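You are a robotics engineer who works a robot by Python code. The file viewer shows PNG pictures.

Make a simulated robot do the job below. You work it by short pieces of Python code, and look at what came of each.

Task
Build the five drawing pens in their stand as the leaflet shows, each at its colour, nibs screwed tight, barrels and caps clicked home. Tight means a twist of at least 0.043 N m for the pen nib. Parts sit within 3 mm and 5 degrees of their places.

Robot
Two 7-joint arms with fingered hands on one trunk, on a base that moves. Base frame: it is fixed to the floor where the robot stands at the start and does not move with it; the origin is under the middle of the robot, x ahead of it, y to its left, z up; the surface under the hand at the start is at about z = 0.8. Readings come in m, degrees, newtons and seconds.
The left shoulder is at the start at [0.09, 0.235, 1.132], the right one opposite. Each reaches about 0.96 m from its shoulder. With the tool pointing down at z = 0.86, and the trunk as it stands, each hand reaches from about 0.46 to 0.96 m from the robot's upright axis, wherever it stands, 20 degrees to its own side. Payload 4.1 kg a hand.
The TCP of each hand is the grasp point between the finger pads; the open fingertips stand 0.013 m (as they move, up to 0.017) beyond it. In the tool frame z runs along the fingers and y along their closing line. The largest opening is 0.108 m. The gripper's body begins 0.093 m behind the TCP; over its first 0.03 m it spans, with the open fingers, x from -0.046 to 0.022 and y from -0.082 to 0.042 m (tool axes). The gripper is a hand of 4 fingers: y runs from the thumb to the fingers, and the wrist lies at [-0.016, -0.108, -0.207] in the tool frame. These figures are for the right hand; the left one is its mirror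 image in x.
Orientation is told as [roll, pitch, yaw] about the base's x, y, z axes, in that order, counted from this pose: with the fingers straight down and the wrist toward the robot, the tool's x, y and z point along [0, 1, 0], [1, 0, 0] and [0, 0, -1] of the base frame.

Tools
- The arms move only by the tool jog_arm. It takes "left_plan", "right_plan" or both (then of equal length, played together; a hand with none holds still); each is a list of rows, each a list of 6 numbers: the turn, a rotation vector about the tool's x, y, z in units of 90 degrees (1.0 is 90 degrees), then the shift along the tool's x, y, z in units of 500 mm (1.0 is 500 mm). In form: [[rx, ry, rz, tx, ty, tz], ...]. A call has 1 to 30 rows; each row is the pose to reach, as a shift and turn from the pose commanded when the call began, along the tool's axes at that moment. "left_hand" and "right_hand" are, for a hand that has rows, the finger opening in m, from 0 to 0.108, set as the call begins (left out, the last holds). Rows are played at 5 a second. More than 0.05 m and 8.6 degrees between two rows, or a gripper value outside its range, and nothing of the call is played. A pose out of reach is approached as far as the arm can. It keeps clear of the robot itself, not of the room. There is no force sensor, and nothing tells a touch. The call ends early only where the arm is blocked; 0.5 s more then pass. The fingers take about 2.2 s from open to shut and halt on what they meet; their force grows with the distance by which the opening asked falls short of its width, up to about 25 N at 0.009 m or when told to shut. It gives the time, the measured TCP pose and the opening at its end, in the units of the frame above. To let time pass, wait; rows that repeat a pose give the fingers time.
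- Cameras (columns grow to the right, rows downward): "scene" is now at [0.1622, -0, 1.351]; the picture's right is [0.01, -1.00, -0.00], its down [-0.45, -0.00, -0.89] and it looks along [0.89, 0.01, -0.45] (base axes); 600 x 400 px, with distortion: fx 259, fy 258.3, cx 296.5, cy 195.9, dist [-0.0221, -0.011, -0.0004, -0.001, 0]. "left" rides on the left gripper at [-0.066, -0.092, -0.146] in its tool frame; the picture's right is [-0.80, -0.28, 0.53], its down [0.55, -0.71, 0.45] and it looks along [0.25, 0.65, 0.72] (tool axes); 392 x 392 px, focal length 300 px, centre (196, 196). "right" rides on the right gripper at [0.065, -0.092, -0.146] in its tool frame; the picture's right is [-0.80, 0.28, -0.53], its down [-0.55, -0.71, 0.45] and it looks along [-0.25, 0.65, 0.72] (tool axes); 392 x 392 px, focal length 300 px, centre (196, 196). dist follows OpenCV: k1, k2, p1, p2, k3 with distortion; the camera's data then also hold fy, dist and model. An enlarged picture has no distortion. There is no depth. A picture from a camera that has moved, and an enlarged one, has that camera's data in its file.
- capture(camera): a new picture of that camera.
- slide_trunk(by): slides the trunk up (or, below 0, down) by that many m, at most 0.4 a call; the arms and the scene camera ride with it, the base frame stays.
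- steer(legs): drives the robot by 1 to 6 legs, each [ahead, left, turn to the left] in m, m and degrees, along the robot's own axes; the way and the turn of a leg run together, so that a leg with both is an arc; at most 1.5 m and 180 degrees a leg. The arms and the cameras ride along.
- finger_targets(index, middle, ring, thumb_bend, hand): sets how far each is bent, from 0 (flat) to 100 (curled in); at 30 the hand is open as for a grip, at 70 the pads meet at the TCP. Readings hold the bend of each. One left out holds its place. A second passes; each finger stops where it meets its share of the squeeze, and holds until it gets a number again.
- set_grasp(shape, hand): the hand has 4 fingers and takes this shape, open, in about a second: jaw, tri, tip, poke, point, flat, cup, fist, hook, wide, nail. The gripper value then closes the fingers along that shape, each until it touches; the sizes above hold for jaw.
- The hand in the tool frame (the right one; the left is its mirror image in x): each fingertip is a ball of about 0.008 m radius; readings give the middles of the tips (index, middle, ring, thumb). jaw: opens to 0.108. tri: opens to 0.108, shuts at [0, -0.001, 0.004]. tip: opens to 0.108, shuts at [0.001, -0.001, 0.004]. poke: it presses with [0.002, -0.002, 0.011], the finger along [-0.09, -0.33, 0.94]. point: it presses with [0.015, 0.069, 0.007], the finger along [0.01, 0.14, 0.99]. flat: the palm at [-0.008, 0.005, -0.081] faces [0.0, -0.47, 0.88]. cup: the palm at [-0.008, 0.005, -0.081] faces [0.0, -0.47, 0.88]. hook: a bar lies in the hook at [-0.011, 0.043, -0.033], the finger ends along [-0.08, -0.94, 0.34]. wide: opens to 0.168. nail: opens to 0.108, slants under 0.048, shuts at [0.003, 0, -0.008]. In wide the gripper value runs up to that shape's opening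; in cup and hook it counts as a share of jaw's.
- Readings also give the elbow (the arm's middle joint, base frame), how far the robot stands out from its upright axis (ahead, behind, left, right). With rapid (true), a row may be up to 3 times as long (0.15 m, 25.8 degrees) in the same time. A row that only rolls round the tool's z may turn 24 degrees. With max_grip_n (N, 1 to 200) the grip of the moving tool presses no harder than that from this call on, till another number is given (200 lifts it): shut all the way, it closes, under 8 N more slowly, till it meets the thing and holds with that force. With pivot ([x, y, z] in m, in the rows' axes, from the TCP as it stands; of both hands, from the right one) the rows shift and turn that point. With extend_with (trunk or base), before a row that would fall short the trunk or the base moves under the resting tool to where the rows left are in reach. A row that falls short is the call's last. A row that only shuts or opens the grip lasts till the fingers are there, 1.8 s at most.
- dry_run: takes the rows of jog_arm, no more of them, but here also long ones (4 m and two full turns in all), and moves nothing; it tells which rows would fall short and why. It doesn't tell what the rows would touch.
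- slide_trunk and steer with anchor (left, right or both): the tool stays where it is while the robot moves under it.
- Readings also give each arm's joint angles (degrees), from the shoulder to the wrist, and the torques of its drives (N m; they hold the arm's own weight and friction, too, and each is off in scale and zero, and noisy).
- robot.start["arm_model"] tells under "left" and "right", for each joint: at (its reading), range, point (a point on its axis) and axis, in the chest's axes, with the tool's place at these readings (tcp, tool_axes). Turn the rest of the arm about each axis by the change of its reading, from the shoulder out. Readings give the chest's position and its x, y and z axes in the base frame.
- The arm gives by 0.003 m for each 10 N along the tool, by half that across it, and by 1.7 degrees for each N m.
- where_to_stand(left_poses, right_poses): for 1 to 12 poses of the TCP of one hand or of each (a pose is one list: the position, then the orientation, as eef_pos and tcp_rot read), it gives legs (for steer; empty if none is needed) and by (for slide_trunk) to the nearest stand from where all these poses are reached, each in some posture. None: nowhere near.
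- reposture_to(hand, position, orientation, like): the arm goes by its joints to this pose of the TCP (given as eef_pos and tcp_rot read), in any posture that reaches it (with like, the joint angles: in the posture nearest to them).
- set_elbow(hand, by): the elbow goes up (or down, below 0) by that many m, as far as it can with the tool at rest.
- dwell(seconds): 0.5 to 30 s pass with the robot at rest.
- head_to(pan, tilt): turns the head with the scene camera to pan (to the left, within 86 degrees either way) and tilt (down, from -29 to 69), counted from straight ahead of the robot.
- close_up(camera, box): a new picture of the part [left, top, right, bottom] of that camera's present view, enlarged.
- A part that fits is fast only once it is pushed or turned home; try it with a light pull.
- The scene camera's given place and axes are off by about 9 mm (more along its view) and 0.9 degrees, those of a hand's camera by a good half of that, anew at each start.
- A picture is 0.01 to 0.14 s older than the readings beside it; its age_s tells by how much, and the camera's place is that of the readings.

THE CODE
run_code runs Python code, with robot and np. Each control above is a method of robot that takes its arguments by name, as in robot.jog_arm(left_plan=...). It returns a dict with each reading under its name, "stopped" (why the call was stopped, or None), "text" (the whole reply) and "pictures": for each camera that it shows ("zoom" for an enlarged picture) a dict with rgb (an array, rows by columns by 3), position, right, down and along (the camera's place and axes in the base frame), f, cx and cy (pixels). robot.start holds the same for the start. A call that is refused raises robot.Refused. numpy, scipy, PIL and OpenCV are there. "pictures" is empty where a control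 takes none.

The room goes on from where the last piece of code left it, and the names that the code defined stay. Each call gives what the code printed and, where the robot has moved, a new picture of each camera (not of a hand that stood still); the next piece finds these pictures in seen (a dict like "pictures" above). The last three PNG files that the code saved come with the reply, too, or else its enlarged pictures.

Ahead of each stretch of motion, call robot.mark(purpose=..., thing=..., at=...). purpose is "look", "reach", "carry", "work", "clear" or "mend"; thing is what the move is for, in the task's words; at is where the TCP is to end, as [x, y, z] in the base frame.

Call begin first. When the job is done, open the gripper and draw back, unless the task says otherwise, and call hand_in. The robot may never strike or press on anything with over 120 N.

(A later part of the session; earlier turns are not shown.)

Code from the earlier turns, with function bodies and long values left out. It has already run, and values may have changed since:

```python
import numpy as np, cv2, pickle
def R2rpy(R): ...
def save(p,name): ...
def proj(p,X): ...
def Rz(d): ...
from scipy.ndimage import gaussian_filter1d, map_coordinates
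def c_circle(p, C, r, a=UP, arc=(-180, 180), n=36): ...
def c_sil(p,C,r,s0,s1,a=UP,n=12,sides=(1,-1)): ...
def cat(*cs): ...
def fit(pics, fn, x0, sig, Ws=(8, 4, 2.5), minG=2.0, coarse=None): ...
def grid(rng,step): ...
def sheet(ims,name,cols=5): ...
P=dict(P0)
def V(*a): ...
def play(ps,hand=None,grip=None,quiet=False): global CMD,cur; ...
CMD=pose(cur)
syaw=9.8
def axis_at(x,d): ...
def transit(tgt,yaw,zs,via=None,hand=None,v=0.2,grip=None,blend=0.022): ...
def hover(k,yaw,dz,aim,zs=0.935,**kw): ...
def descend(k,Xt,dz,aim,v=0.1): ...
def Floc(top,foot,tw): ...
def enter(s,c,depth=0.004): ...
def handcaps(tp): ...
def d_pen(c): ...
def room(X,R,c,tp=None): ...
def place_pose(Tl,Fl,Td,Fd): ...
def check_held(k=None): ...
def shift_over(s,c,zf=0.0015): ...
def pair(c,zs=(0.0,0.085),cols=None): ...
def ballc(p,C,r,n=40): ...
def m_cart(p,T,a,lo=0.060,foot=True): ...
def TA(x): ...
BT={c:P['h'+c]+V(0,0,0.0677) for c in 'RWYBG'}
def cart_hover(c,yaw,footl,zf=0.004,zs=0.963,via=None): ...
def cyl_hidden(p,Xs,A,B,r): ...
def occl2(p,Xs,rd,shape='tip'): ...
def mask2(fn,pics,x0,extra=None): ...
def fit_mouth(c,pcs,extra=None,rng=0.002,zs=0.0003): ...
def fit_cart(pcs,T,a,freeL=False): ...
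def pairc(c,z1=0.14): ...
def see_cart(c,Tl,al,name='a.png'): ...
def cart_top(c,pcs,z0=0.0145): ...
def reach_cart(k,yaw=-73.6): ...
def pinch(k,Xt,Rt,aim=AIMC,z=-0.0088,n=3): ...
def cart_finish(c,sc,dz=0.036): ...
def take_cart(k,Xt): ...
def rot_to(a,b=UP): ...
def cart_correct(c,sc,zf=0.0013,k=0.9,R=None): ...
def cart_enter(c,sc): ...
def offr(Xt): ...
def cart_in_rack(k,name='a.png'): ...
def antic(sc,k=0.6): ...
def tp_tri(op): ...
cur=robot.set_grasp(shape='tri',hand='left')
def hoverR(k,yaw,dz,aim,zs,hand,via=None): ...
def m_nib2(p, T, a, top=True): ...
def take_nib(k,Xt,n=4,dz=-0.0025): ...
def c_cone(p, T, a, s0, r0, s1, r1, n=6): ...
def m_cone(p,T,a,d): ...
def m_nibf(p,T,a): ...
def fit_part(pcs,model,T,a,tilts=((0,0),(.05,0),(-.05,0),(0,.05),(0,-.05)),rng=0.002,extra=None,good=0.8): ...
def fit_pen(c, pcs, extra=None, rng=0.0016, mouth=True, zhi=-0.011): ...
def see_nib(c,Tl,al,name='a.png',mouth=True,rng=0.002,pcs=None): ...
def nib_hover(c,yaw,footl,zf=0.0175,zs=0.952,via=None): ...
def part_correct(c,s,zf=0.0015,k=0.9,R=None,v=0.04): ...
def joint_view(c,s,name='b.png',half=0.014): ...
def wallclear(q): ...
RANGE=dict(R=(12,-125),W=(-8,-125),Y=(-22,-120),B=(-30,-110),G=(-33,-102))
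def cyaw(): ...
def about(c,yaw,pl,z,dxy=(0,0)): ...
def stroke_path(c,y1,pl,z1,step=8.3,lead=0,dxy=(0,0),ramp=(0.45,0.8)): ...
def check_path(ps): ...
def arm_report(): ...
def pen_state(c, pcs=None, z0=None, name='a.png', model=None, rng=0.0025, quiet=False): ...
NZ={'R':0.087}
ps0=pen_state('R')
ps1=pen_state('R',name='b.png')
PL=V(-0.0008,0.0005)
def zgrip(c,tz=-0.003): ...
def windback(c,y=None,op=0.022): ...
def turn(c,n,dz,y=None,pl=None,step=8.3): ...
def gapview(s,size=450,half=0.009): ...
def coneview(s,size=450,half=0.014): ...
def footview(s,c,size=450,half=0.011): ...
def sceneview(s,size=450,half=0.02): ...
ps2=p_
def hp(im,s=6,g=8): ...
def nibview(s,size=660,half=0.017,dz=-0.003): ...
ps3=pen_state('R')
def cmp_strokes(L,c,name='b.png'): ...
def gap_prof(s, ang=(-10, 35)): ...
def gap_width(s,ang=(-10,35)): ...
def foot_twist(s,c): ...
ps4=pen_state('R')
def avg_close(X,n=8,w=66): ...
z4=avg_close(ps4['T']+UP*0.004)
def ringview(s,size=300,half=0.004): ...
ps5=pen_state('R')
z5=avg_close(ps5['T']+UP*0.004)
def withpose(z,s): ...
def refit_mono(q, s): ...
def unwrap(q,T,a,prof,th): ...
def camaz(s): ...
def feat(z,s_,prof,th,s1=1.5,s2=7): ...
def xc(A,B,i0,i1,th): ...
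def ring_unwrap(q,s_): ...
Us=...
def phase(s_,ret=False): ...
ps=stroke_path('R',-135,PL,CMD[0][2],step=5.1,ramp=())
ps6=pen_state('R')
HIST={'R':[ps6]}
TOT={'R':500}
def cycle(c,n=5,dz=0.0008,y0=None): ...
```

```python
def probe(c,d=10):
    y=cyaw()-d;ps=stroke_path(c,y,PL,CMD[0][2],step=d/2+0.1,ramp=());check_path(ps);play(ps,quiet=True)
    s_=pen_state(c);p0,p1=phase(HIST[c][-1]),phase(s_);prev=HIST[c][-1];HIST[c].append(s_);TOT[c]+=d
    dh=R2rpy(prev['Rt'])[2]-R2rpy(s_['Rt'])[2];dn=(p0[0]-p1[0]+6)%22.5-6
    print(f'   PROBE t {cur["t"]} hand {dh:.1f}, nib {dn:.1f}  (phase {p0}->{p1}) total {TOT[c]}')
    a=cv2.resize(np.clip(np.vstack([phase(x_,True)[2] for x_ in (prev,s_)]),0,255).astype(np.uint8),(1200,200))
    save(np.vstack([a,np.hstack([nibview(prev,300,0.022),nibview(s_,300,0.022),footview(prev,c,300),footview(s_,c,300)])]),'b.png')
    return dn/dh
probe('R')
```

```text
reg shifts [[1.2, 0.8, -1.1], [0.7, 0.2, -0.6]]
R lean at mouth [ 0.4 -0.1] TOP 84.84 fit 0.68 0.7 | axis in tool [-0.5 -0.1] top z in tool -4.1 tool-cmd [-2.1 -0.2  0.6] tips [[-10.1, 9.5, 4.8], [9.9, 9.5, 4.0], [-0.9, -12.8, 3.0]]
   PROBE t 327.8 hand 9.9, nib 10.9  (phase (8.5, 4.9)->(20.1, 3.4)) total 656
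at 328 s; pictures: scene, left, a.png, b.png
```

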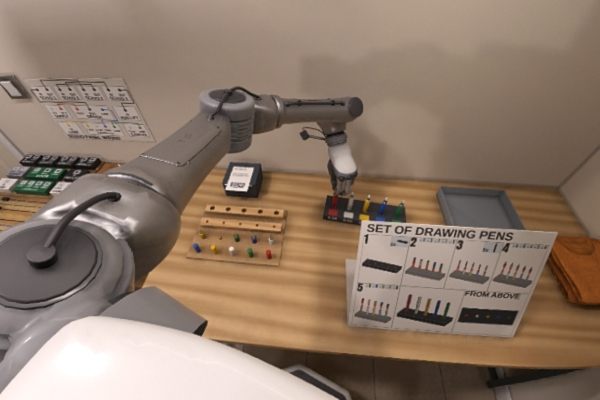

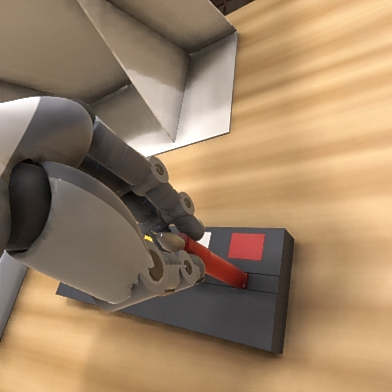

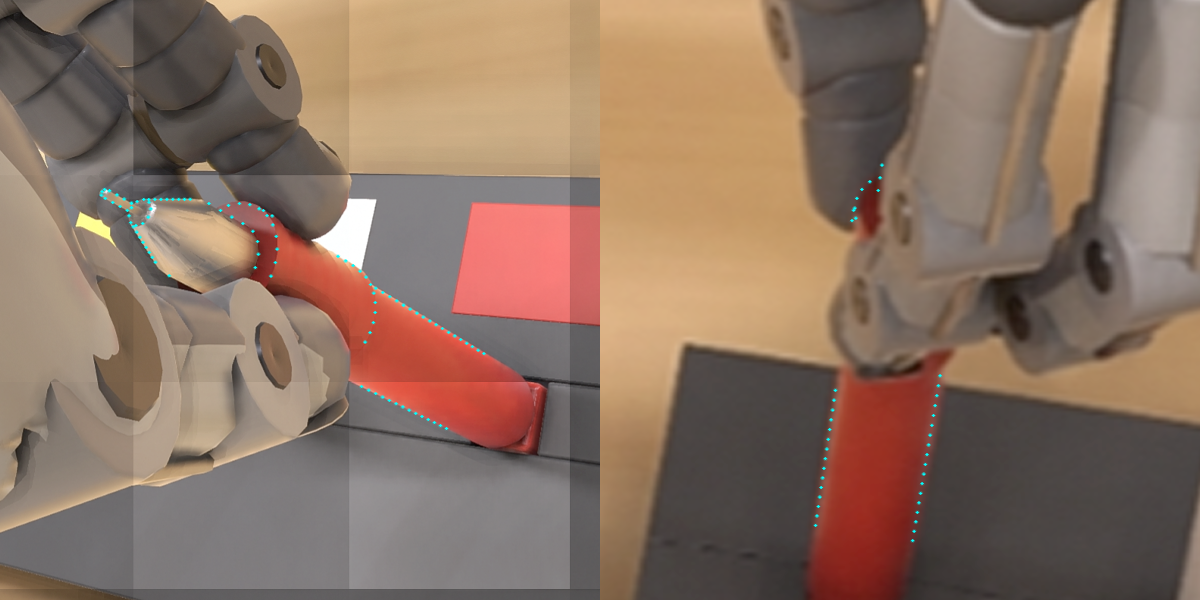

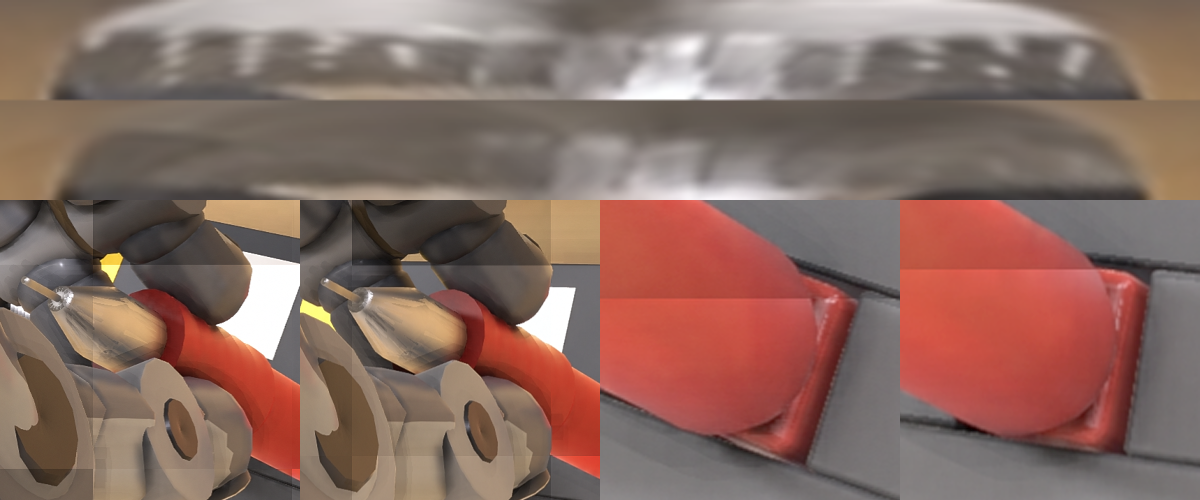

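```python
RANGE['R']=(21,-115)
cycle('R');r_=probe('R')
```

```text
leaflet 33 wall 164 | leaflet 204 wall 48 t 338.8
reg shifts [[0.7, 0.4, -1.6], [0.8, 0.2, -0.6]]
R lean at mouth [-2.6  0.6] TOP 83.73 fit 0.58 0.74 | axis in tool [-3.1  0.3] top z in tool -2.4 tool-cmd [-2.9 -0.4  1.5] tips [[-9.9, 12.7, 4.9], [8.4, 6.4, 3.4], [-0.3, -12.9, 3.3]]
   hand turned 136, total 792; phase (20.1, 3.4)->(10.9, 1.1); lag if running -8.2; change if stopped -9.2; gap (0.54, 0.95, 54.3)
reg shifts [[0.8, 0.8, -0.7], [0.7, 0.2, -0.6]]
R lean at mouth [-2.7  1.6] TOP 84.53 fit 0.74 0.7 | axis in tool [-3.5  0.6] top z in tool -3.6 tool-cmd [-2.7  0.2  1.1] tips [[-9.9, 12.7, 4.9], [8.4, 6.4, 3.4], [-0.3, -12.9, 3.3]]
   PROBE t 339.7 hand 10.2, nib -2.1  (phase (10.9, 1.1)->(13.0, 5.9)) total 802
at 340 s; pictures: scene, left, a.png, b.png
```

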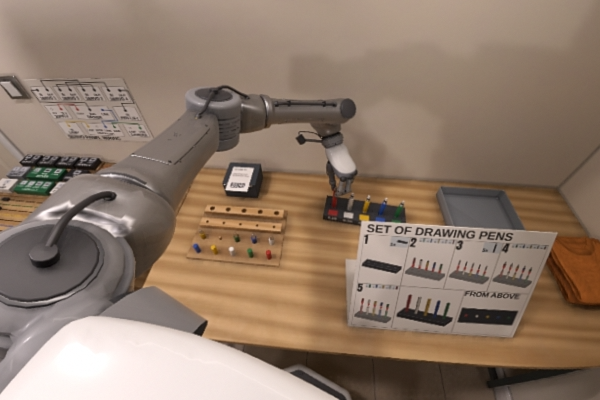

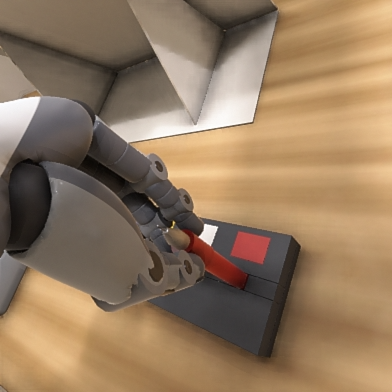

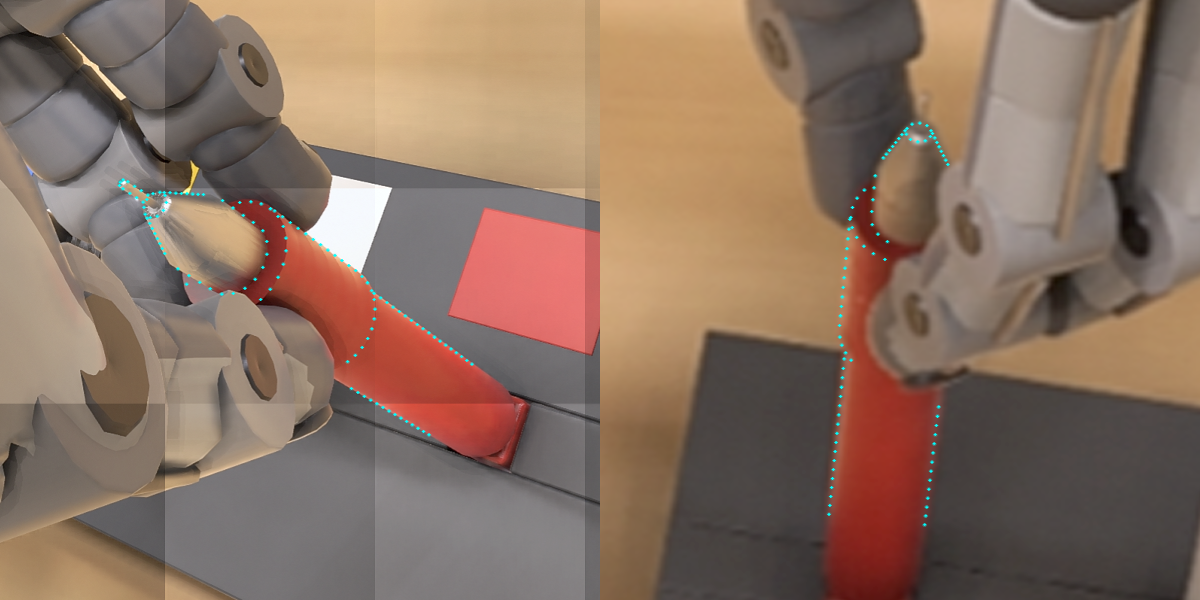

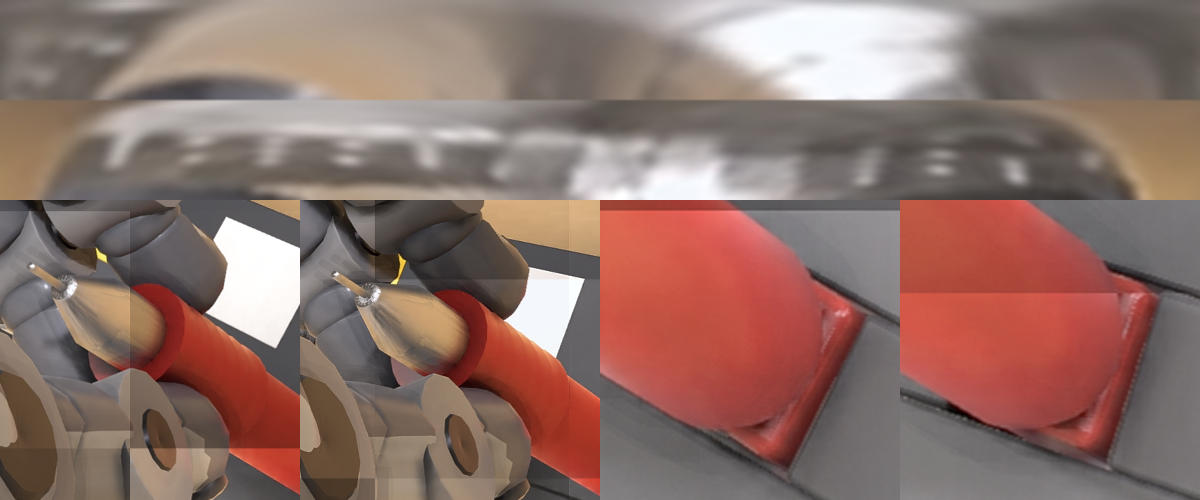

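```python
def ring_centre(s_):
    q=s_['pcs'][0];T,a=s_['T'],s_['a'];C=T+a*0.0182
    def f0(p,x):
        c=C+V(x[0],x[1],0);t=c-a*0.0182
        return cat(c_circle(p,c,0.00172,a,n=24),c_sil(p,c,0.00042,0.002,0.006,a,n=8),c_circle(p,c+a*0.0066,0.00045,a,arc=(130,230),n=3),c_cone(p,t,a,0.009,0.00515,0.0182,0.00168,10))
    x,inf=fit([q],f0,np.zeros(2),[.002,.002],Ws=(3,2,1.5),coarse=grid(0.002,0.0002));C=C+V(x[0],x[1],0)
    f1=lambda p,x:cat(c_circle(p,C+V(x[0],x[1],0),0.00172,a,n=30),c_sil(p,C+V(x[0],x[1],0),0.00042,0.002,0.006,a,n=8))
    x,inf=fit([q],f1,np.zeros(2),[.0003,.0003],Ws=(2,1.5));return C+V(x[0],x[1],0)
def phase(s_,ret=False):
    if 'ph' not in s_:
        q=s_['pcs'][0];C=ring_centre(s_);a=s_['a'];a0=camaz(s_);best=None
        for d in grid(0.0001,0.0001):
            U=unwrap(q,C+V(d[0],d[1],0),a,np.c_[np.linspace(0.0006,0.0019,40),np.zeros(40)],a0+np.arange(-180,180,0.5))
            g=U.mean(2)[16:32];h=np.abs(g-gaussian_filter1d(g,12,axis=1,mode='wrap')).mean(0);h=np.minimum(h,np.percentile(h,92));h=h-h.mean();h[:50]=0;h[-50:]=0
            F=np.fft.rfft(h);ph=(a0-180-np.degrees(np.angle(F[16]))/16)%22.5;snr=abs(F[16])/np.median(np.abs(F[8:30]))
            sc_=abs(F[16])*(1-1500*np.linalg.norm(d))
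            if best is None or sc_>best[0]: best=(sc_,round(float(ph),1),round(float(snr),1),U)
        s_['ph']=best[1:]
    return s_['ph'] if ret else s_['ph'][:2]
print([phase(s_) for s_ in [ps0,ps1,ps2,ps3,ps4,ps5]+HIST['R']])
save(cv2.resize(np.clip(np.vstack([phase(s_,True)[2] for s_ in HIST['R']]),0,255).astype(np.uint8),None,fx=2,fy=3),'b.png')
```

```text
[(15.4, 1.8), (19.0, 4.3), (17.7, 5.5), (16.3, 5.6), (10.3, 7.2), (19.9, 5.3), (8.8, 5.1), (8.6, 4.8), (20.0, 3.4), (0.5, 2.1), (13.1, 5.8)]
at 340 s; pictures: b.png
```

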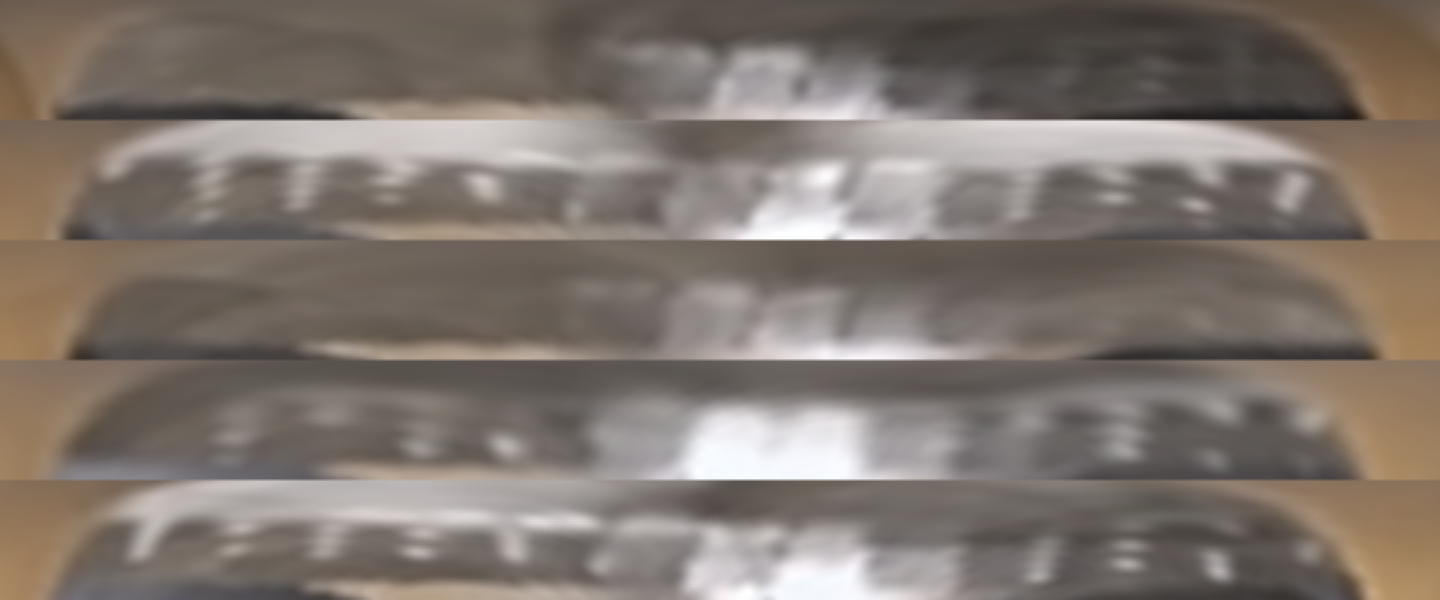

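```python
def turn(c,n,dz,y=None,pl=None,step=8.3,op=0.003):
    ps=stroke_path(c,RANGE[c][1] if y is None else y,PL if pl is None else pl,CMD[0][2]-dz,lead=2,step=step);check_path(ps)
    play(ps,hand=op,grip=n);arm_report()
NZ['R']=0.0846;BT['R']=P['hR']+V(0,0,0.0672)
cycle('R',n=6);r_=probe('R')
```

```text
leaflet 31 wall 164 | leaflet 203 wall 49 t 350.2
reg shifts [[0.3, 0.6, -1.2], [0.7, 0.2, -0.6]]
R lean at mouth [0.  0.4] TOP 84.43 fit 0.77 0.68 | axis in tool [ 0.  -0.3] top z in tool -3.2 tool-cmd [-3.   0.   1.7] tips [[-8.6, 10.3, 3.3], [9.8, 9.5, 3.8], [0.3, -13.4, 3.1]]
   hand turned 136, total 938; phase (13.1, 5.8)->(9.0, 2.3); lag if running -3.1; change if stopped -4.1; gap (0.61, 0.98, 53.7)
reg shifts [[1.4, 0.8, -1.3], [0.7, 0.2, -0.5]]
R lean at mouth [0.6 0.2] TOP 84.03 fit 0.7 0.66 | axis in tool [-0.2 -0.4] top z in tool -3.9 tool-cmd [-2.2 -0.1  0.6] tips [[-9.9, 10.1, 3.8], [9.8, 9.5, 3.8], [0.3, -13.4, 3.1]]
   PROBE t 351.1 hand 9.9, nib 11.2  (phase (9.0, 2.3)->(20.3, 4.6)) total 948
at 351 s; pictures: scene, left, a.png, b.png
```

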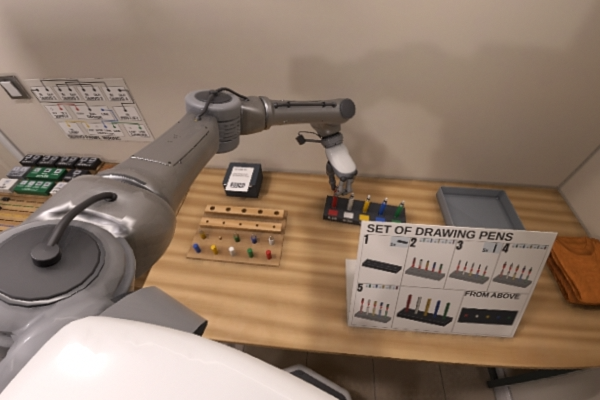

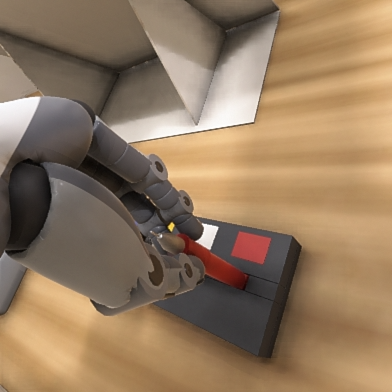

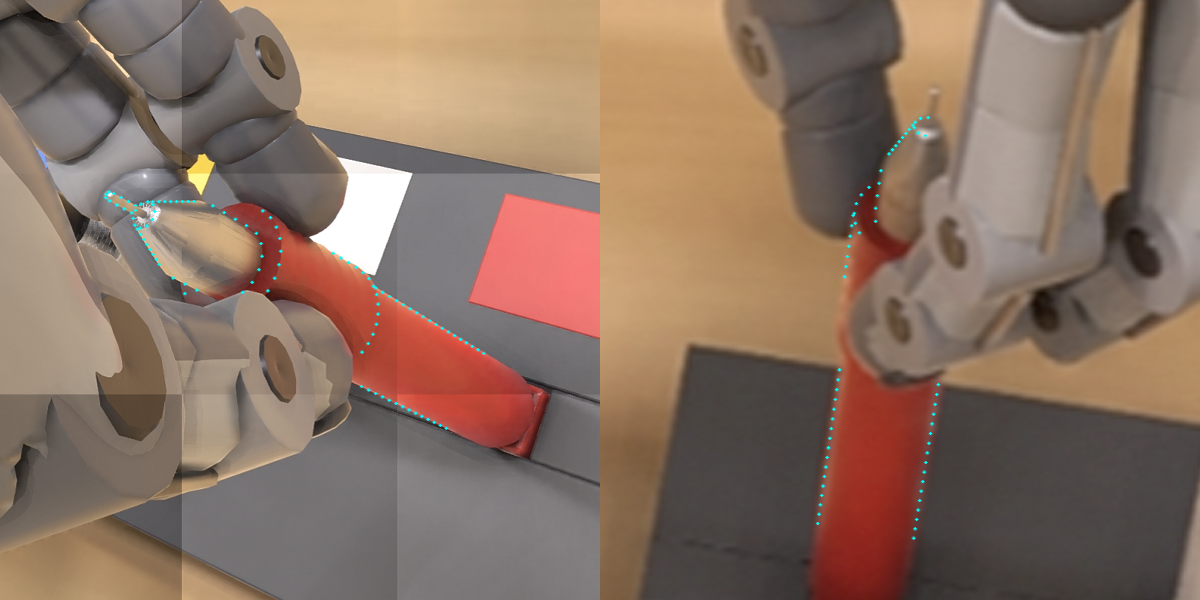

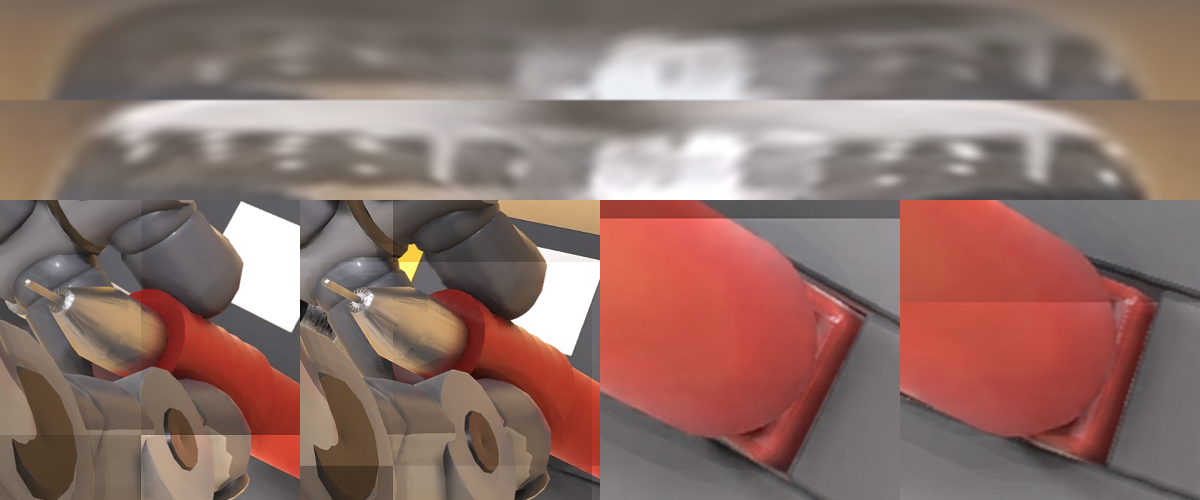

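```python
cycle('R',n=6);r_=probe('R')
```

```text
leaflet 33 wall 164 | leaflet 204 wall 48 t 361.2
reg shifts [[-0.1, -0.1, -1.2], [0.7, 0.2, -0.5]]
R lean at mouth [-0.7 -0.1] TOP 84.06 fit 0.71 0.64 | axis in tool [-0.9  0.4] top z in tool -3.3 tool-cmd [-2.7 -0.2  1.8] tips [[-9.8, 10.7, 4.5], [9.4, 9.0, 4.5], [-0.1, -13.3, 2.7]]
   hand turned 136, total 1084; phase (20.3, 4.6)->(8.7, 2.2); lag if running -10.6; change if stopped 10.9; gap (0.7, 0.98, 53.3)
reg shifts [[-0.1, -0.2, -1.6], [0.7, 0.2, -0.5]]
R lean at mouth [-0.7 -0. ] TOP 83.61 fit 0.76 0.76 | axis in tool [-1.   0.6] top z in tool -3.3 tool-cmd [-2.5  0.   1.3] tips [[-10.1, 11.6, 5.1], [9.1, 9.2, 4.0], [-0.1, -13.3, 2.7]]
   PROBE t 362.1 hand 9.9, nib 7.3  (phase (8.7, 2.2)->(1.4, 5.6)) total 1094
at 362 s; pictures: scene, left, a.png, b.png
```

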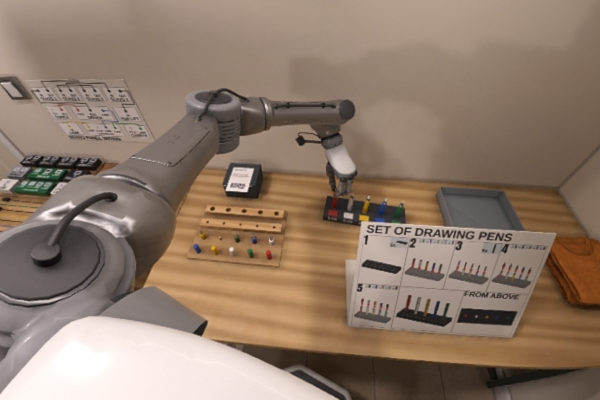

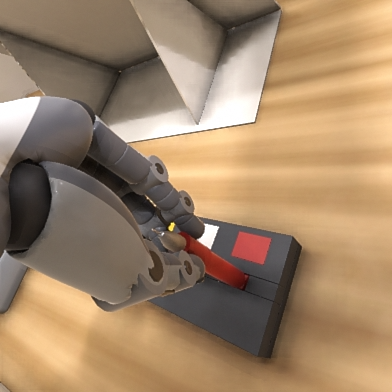

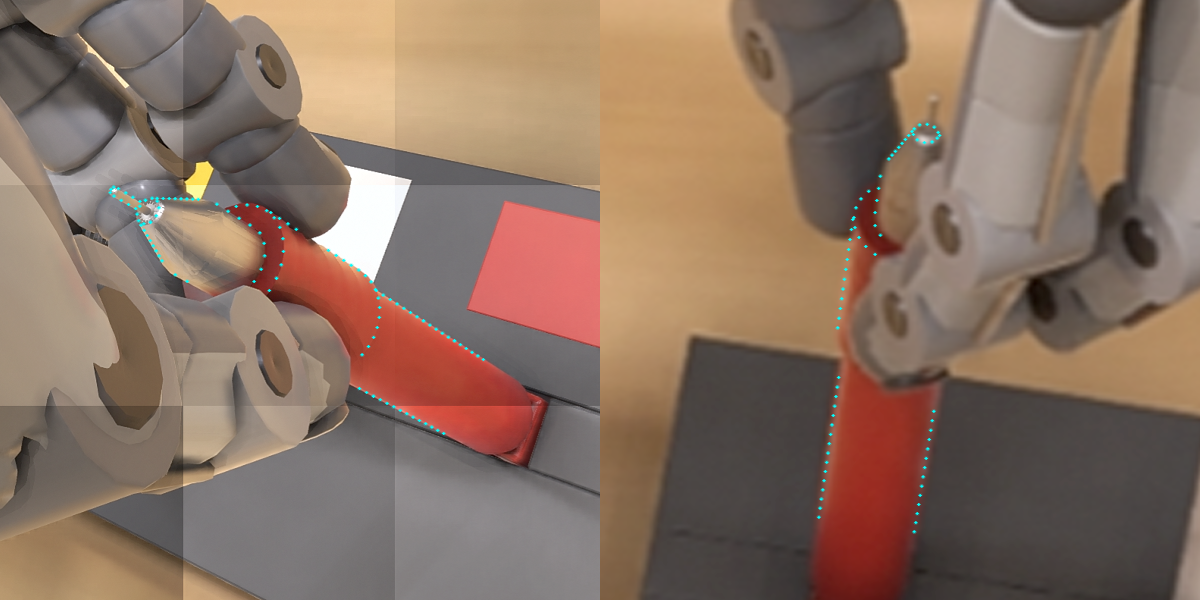

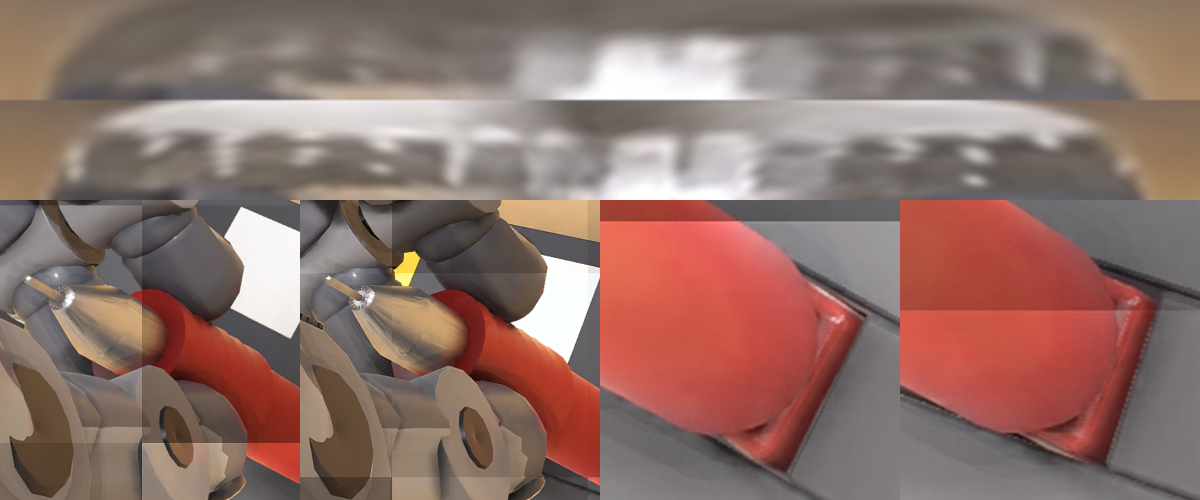

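```python
play([CMD],hand=0.0,grip=8,quiet=True)
r_=probe('R')
```

```text
reg shifts [[1.5, 0.6, -0.1], [0.7, 0.3, -0.6]]
R lean at mouth [-0.3 -0.3] TOP 83.89 fit 0.72 0.58 | axis in tool [-1.2  0.7] top z in tool -3.8 tool-cmd [-1.9 -0.4  1.1] tips [[-10.1, 11.6, 5.1], [9.1, 9.2, 4.0], [-0.2, -12.1, 2.3]]
   PROBE t 363.7 hand 10.1, nib 5.1  (phase (1.4, 5.6)->(18.8, 3.0)) total 1104
at 364 s; pictures: scene, left, a.png, b.png
```

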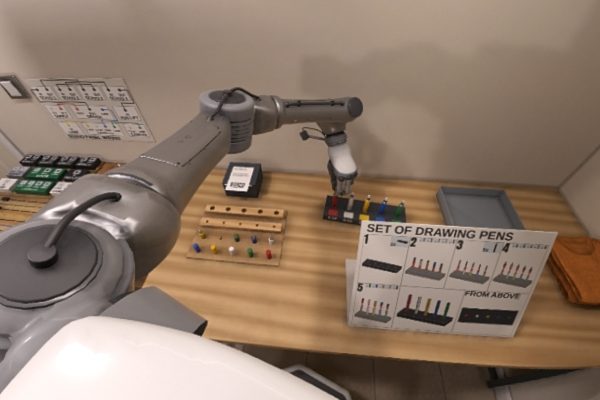

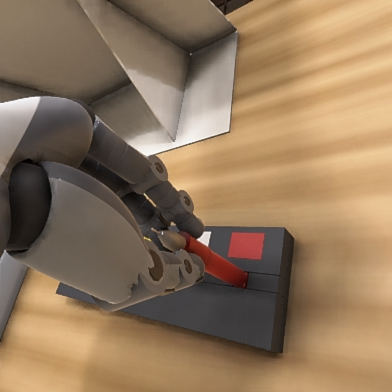

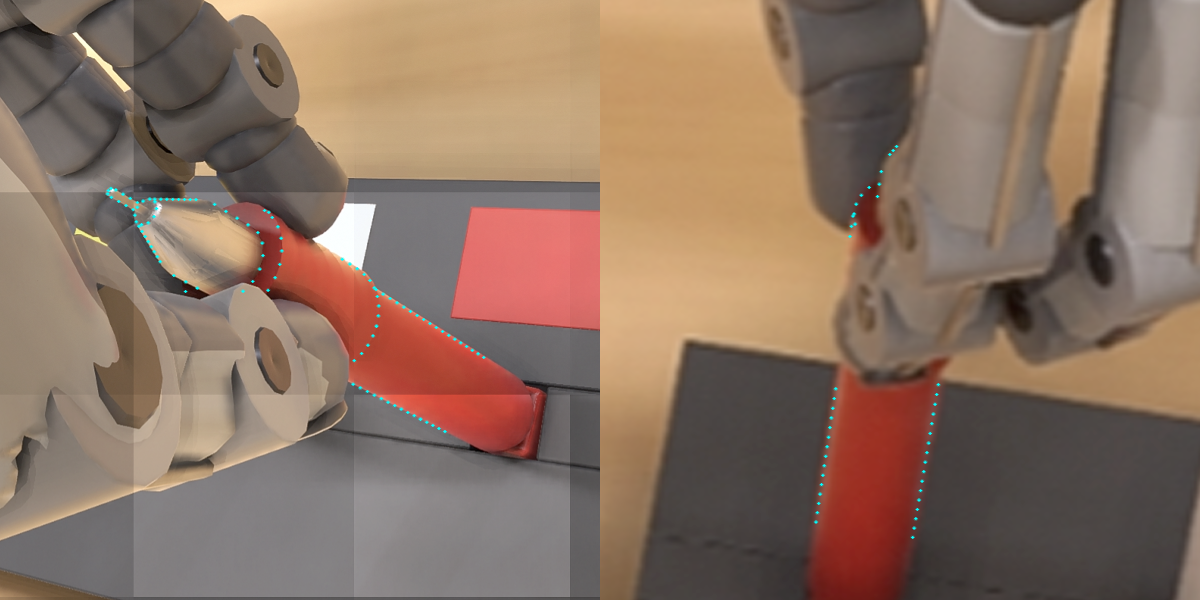

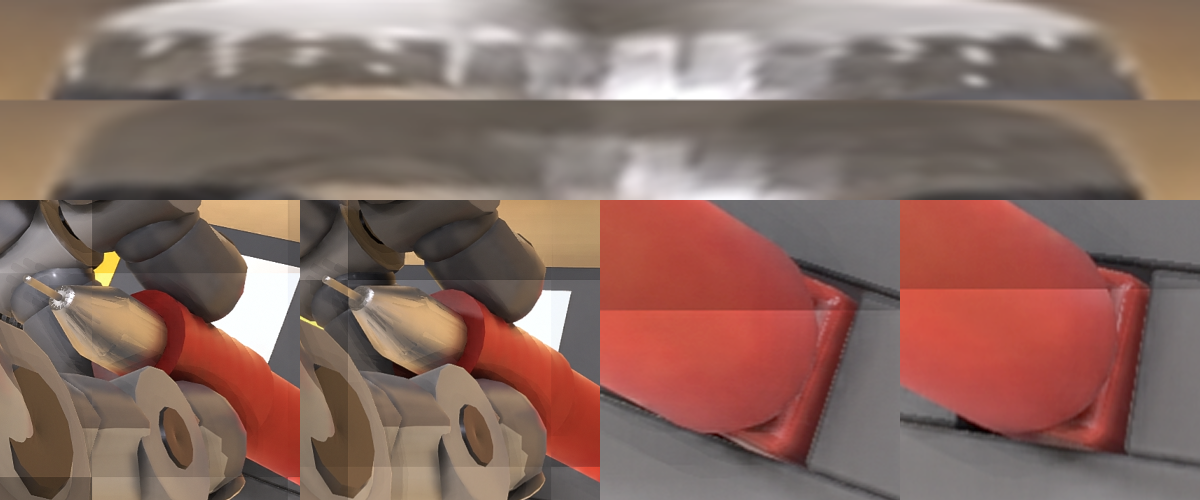

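```python
NZ['R']=0.0841
windback('R',-70)
sw=pen_state('R',name='c.png');print(phase(sw))
turn('R',9,0.0003,op=0.0)
s_=pen_state('R');HIST['R'].append(s_);TOT['R']+=45;print(phase(s_))
r_=probe('R')
save(np.hstack([footview(x_,'R',400) for x_ in (sw,s_,HIST['R'][-1])]),'c.png')
```

```text
t 367.9 cmd [ 0.935  -0.2316  0.9096] err mm [-1.4 -0.5  0.2] rot [0.0, 0.2, -70.1] open 0.0224 elb [0.699, 0.0632, 1.3203] q [79, 54, -104, 94, 105, -20, -22] clr 0.167  
  leaflet 163 wall 122 tq [24.45, 8.25, 6.76, -0.44, -0.58, 0.75, 0.37]
reg shifts [[0.3, 0.2, -0.9], [0.8, 0.2, -0.7]]
R lean at mouth [-0.4 -0.1] TOP 84.04 fit 0.81 0.52 | axis in tool [-1.6 -0.4] top z in tool -3.2 tool-cmd [-1.3 -0.7  0.9] tips [[-9.1, 18.0, 3.6], [9.5, 18.4, 3.7], [1.3, -20.1, 3.6]]
(17.9, 1.3)
t 371.4 cmd [ 0.9354 -0.2322  0.9093] err mm [-1.3  0.5 -0. ] rot [-0.2, -0.2, -114.9] open 0.0056 elb [0.7125, 0.0107, 1.2523] q [70, 43, -79, 68, 125, -66, -85] clr 0.202  
  leaflet 205 wall 46 tq [24.91, 9.87, 6.65, 0.75, 0.03, -0.22, 0.25]
reg shifts [[1.1, 0.9, -1.4], [0.7, 0.2, -0.5]]
R lean at mouth [-1.4 -0.3] TOP 83.79 fit 0.75 0.65 | axis in tool [-2.2  0.7] top z in tool -3.0 tool-cmd [-2.  -0.7  1.2] tips [[-10.0, 12.1, 4.9], [10.3, 7.0, 2.9], [0.2, -12.6, 2.9]]
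(11.3, 3.0)
reg shifts [[0.5, -0.3, -1.3], [0.7, 0.2, -0.5]]
R lean at mouth [-1.6  0.3] TOP 84.48 fit 0.73 0.46 | axis in tool [-2.5  1.4] top z in tool -3.0 tool-cmd [-1.7  0.1  1.9] tips [[-10.4, 12.1, 4.6], [9.9, 5.4, 3.7], [-2.1, -11.8, 3.3]]
   PROBE t 372.3 hand 10.1, nib 0.5  (phase (11.3, 3.0)->(10.8, 6.9)) total 1159
at 372 s; pictures: scene, left, a.png, b.png, c.png
```

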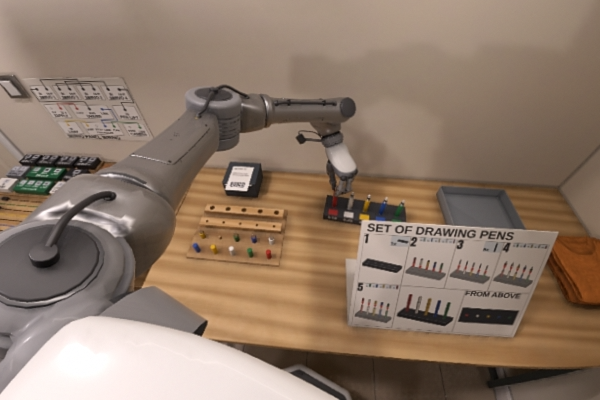

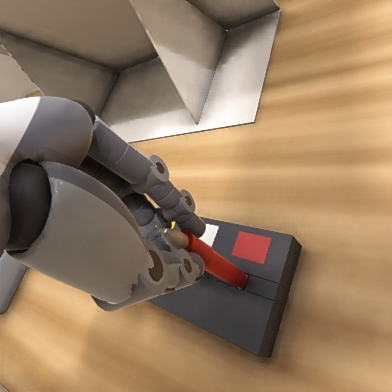

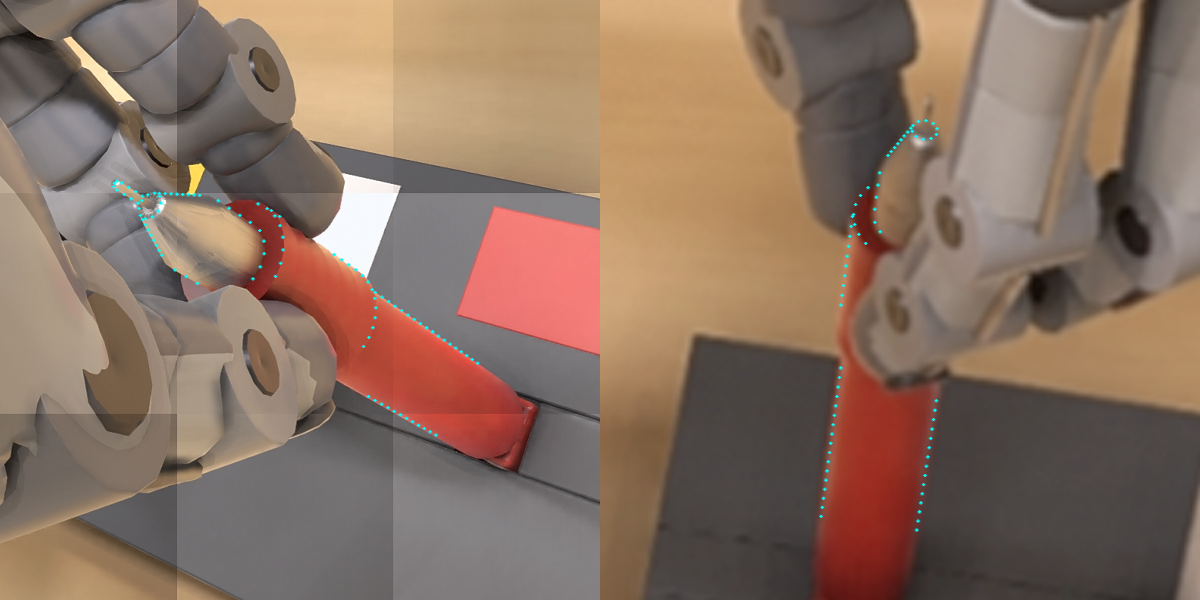

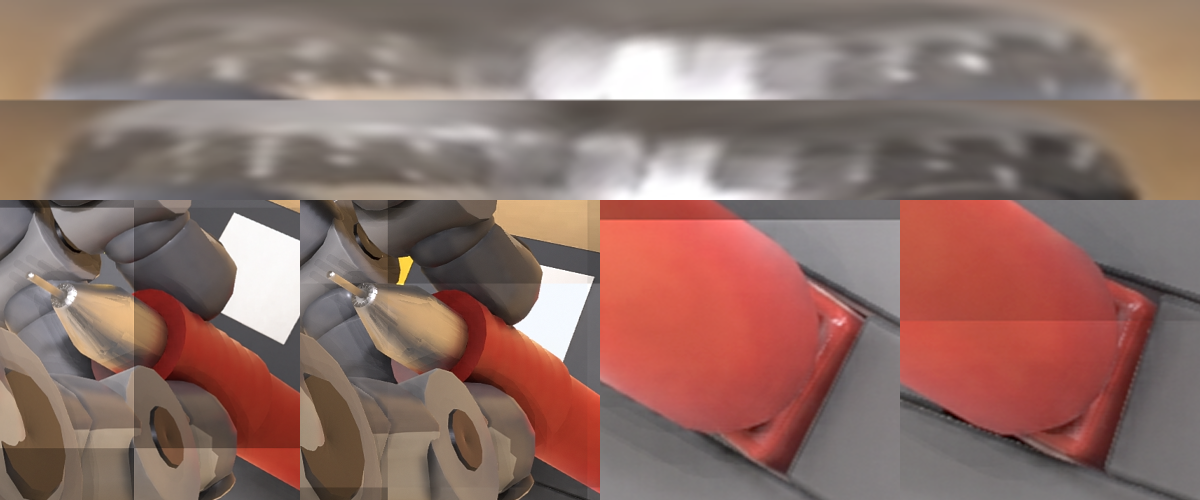

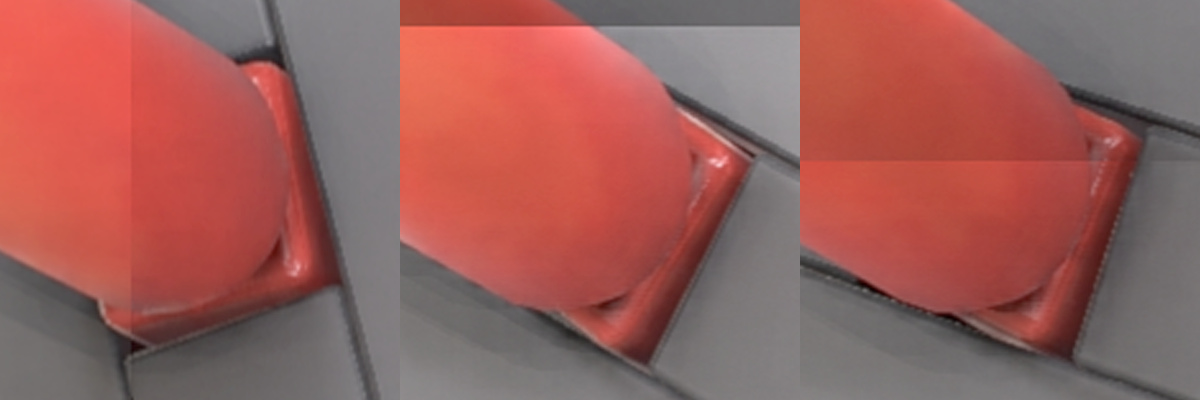

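```python
def rect_view(p,c,z=0.0,half=0.010,size=400):
    # top view of the plane at height z over the hole, in the stand's axes (x up, y left)
    g=np.linspace(half,-half,size);X=P['h'+c]+V(0,0,z)+(g[:,None,None]*Rz(syaw)[:,0]+g[None,:,None]*Rz(syaw)[:,1]);uv=proj(p,X).astype(np.float32)
    im=cv2.remap(p['rgb'],uv[...,0],uv[...,1],cv2.INTER_CUBIC);im=(255*(im/255.)**0.7).astype(np.uint8)
    for v in (-0.005,0.005):
        k=int(round((half-v)/(2*half)*(size-1)));im[k,::4]=(0,255,255);im[::4,k]=(0,255,255)
    return im
L_=[ps0,ps2,sw,HIST['R'][-1]]
sheet([rect_view(s_['pcs'][0],'R',0.0025,size=380) for s_ in L_]+[rect_view(s_['pcs'][1],'R',0.0025,size=380) for s_ in L_],'a.png',4)
```

```text
at 372 s; pictures: a.png
```

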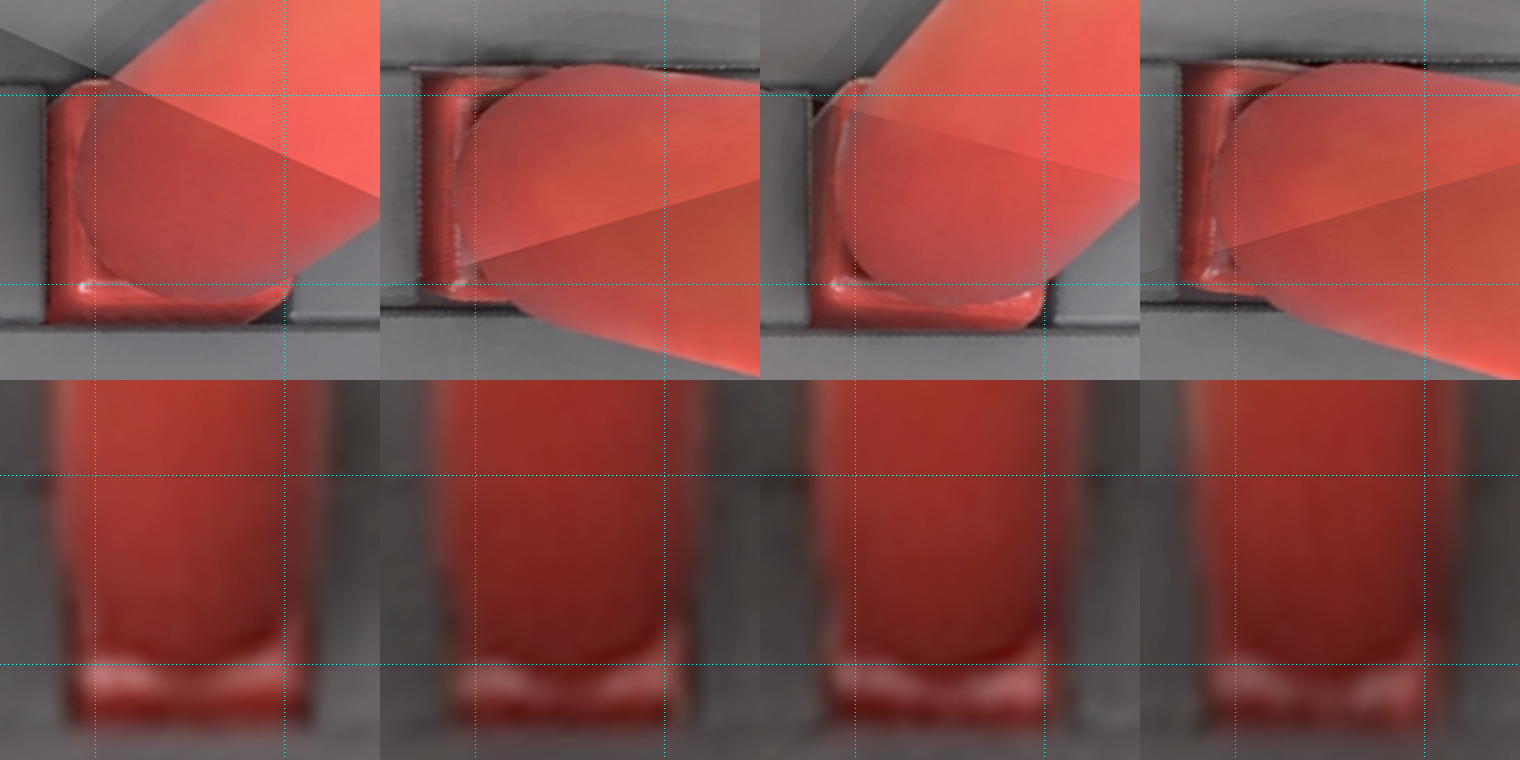

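```python
def ease(c,d):
    y=cyaw()+d;ps=stroke_path(c,y,PL,CMD[0][2],step=d/2+0.1,ramp=());check_path(ps);play(ps,quiet=True)
    s_=pen_state(c);prev=HIST[c][-1];p0,p1=phase(prev),phase(s_);HIST[c].append(s_)
    print(f'   EASE t {cur["t"]} hand back {R2rpy(s_["Rt"])[2]-R2rpy(prev["Rt"])[2]:.1f}, nib back {(p1[0]-p0[0]+6)%22.5-6:.1f}  (phase {p0}->{p1})')
    a=cv2.resize(np.clip(np.vstack([phase(x_,True)[2] for x_ in (prev,s_)]),0,255).astype(np.uint8),(1200,200))
    save(np.vstack([a,np.hstack([rect_view(x_['pcs'][0],c,0.0025,size=600) for x_ in (prev,s_)])]),'b.png')
ease('R',10)
```

```text
reg shifts [[0.7, 0.8, -1.3], [0.8, 0.0, -0.7]]
R lean at mouth [-1.   0.4] TOP 83.76 fit 0.76 0.64 | axis in tool [-2.1  1.3] top z in tool -2.8 tool-cmd [-1.6  0.7  1.4] tips [[-10.4, 12.1, 4.6], [9.1, 6.5, 3.7], [-0.1, -11.7, 3.2]]
   EASE t 373.2 hand back 9.9, nib back 0.7  (phase (10.8, 6.9)->(11.5, 2.7))
at 373 s; pictures: scene, left, a.png, b.png
```

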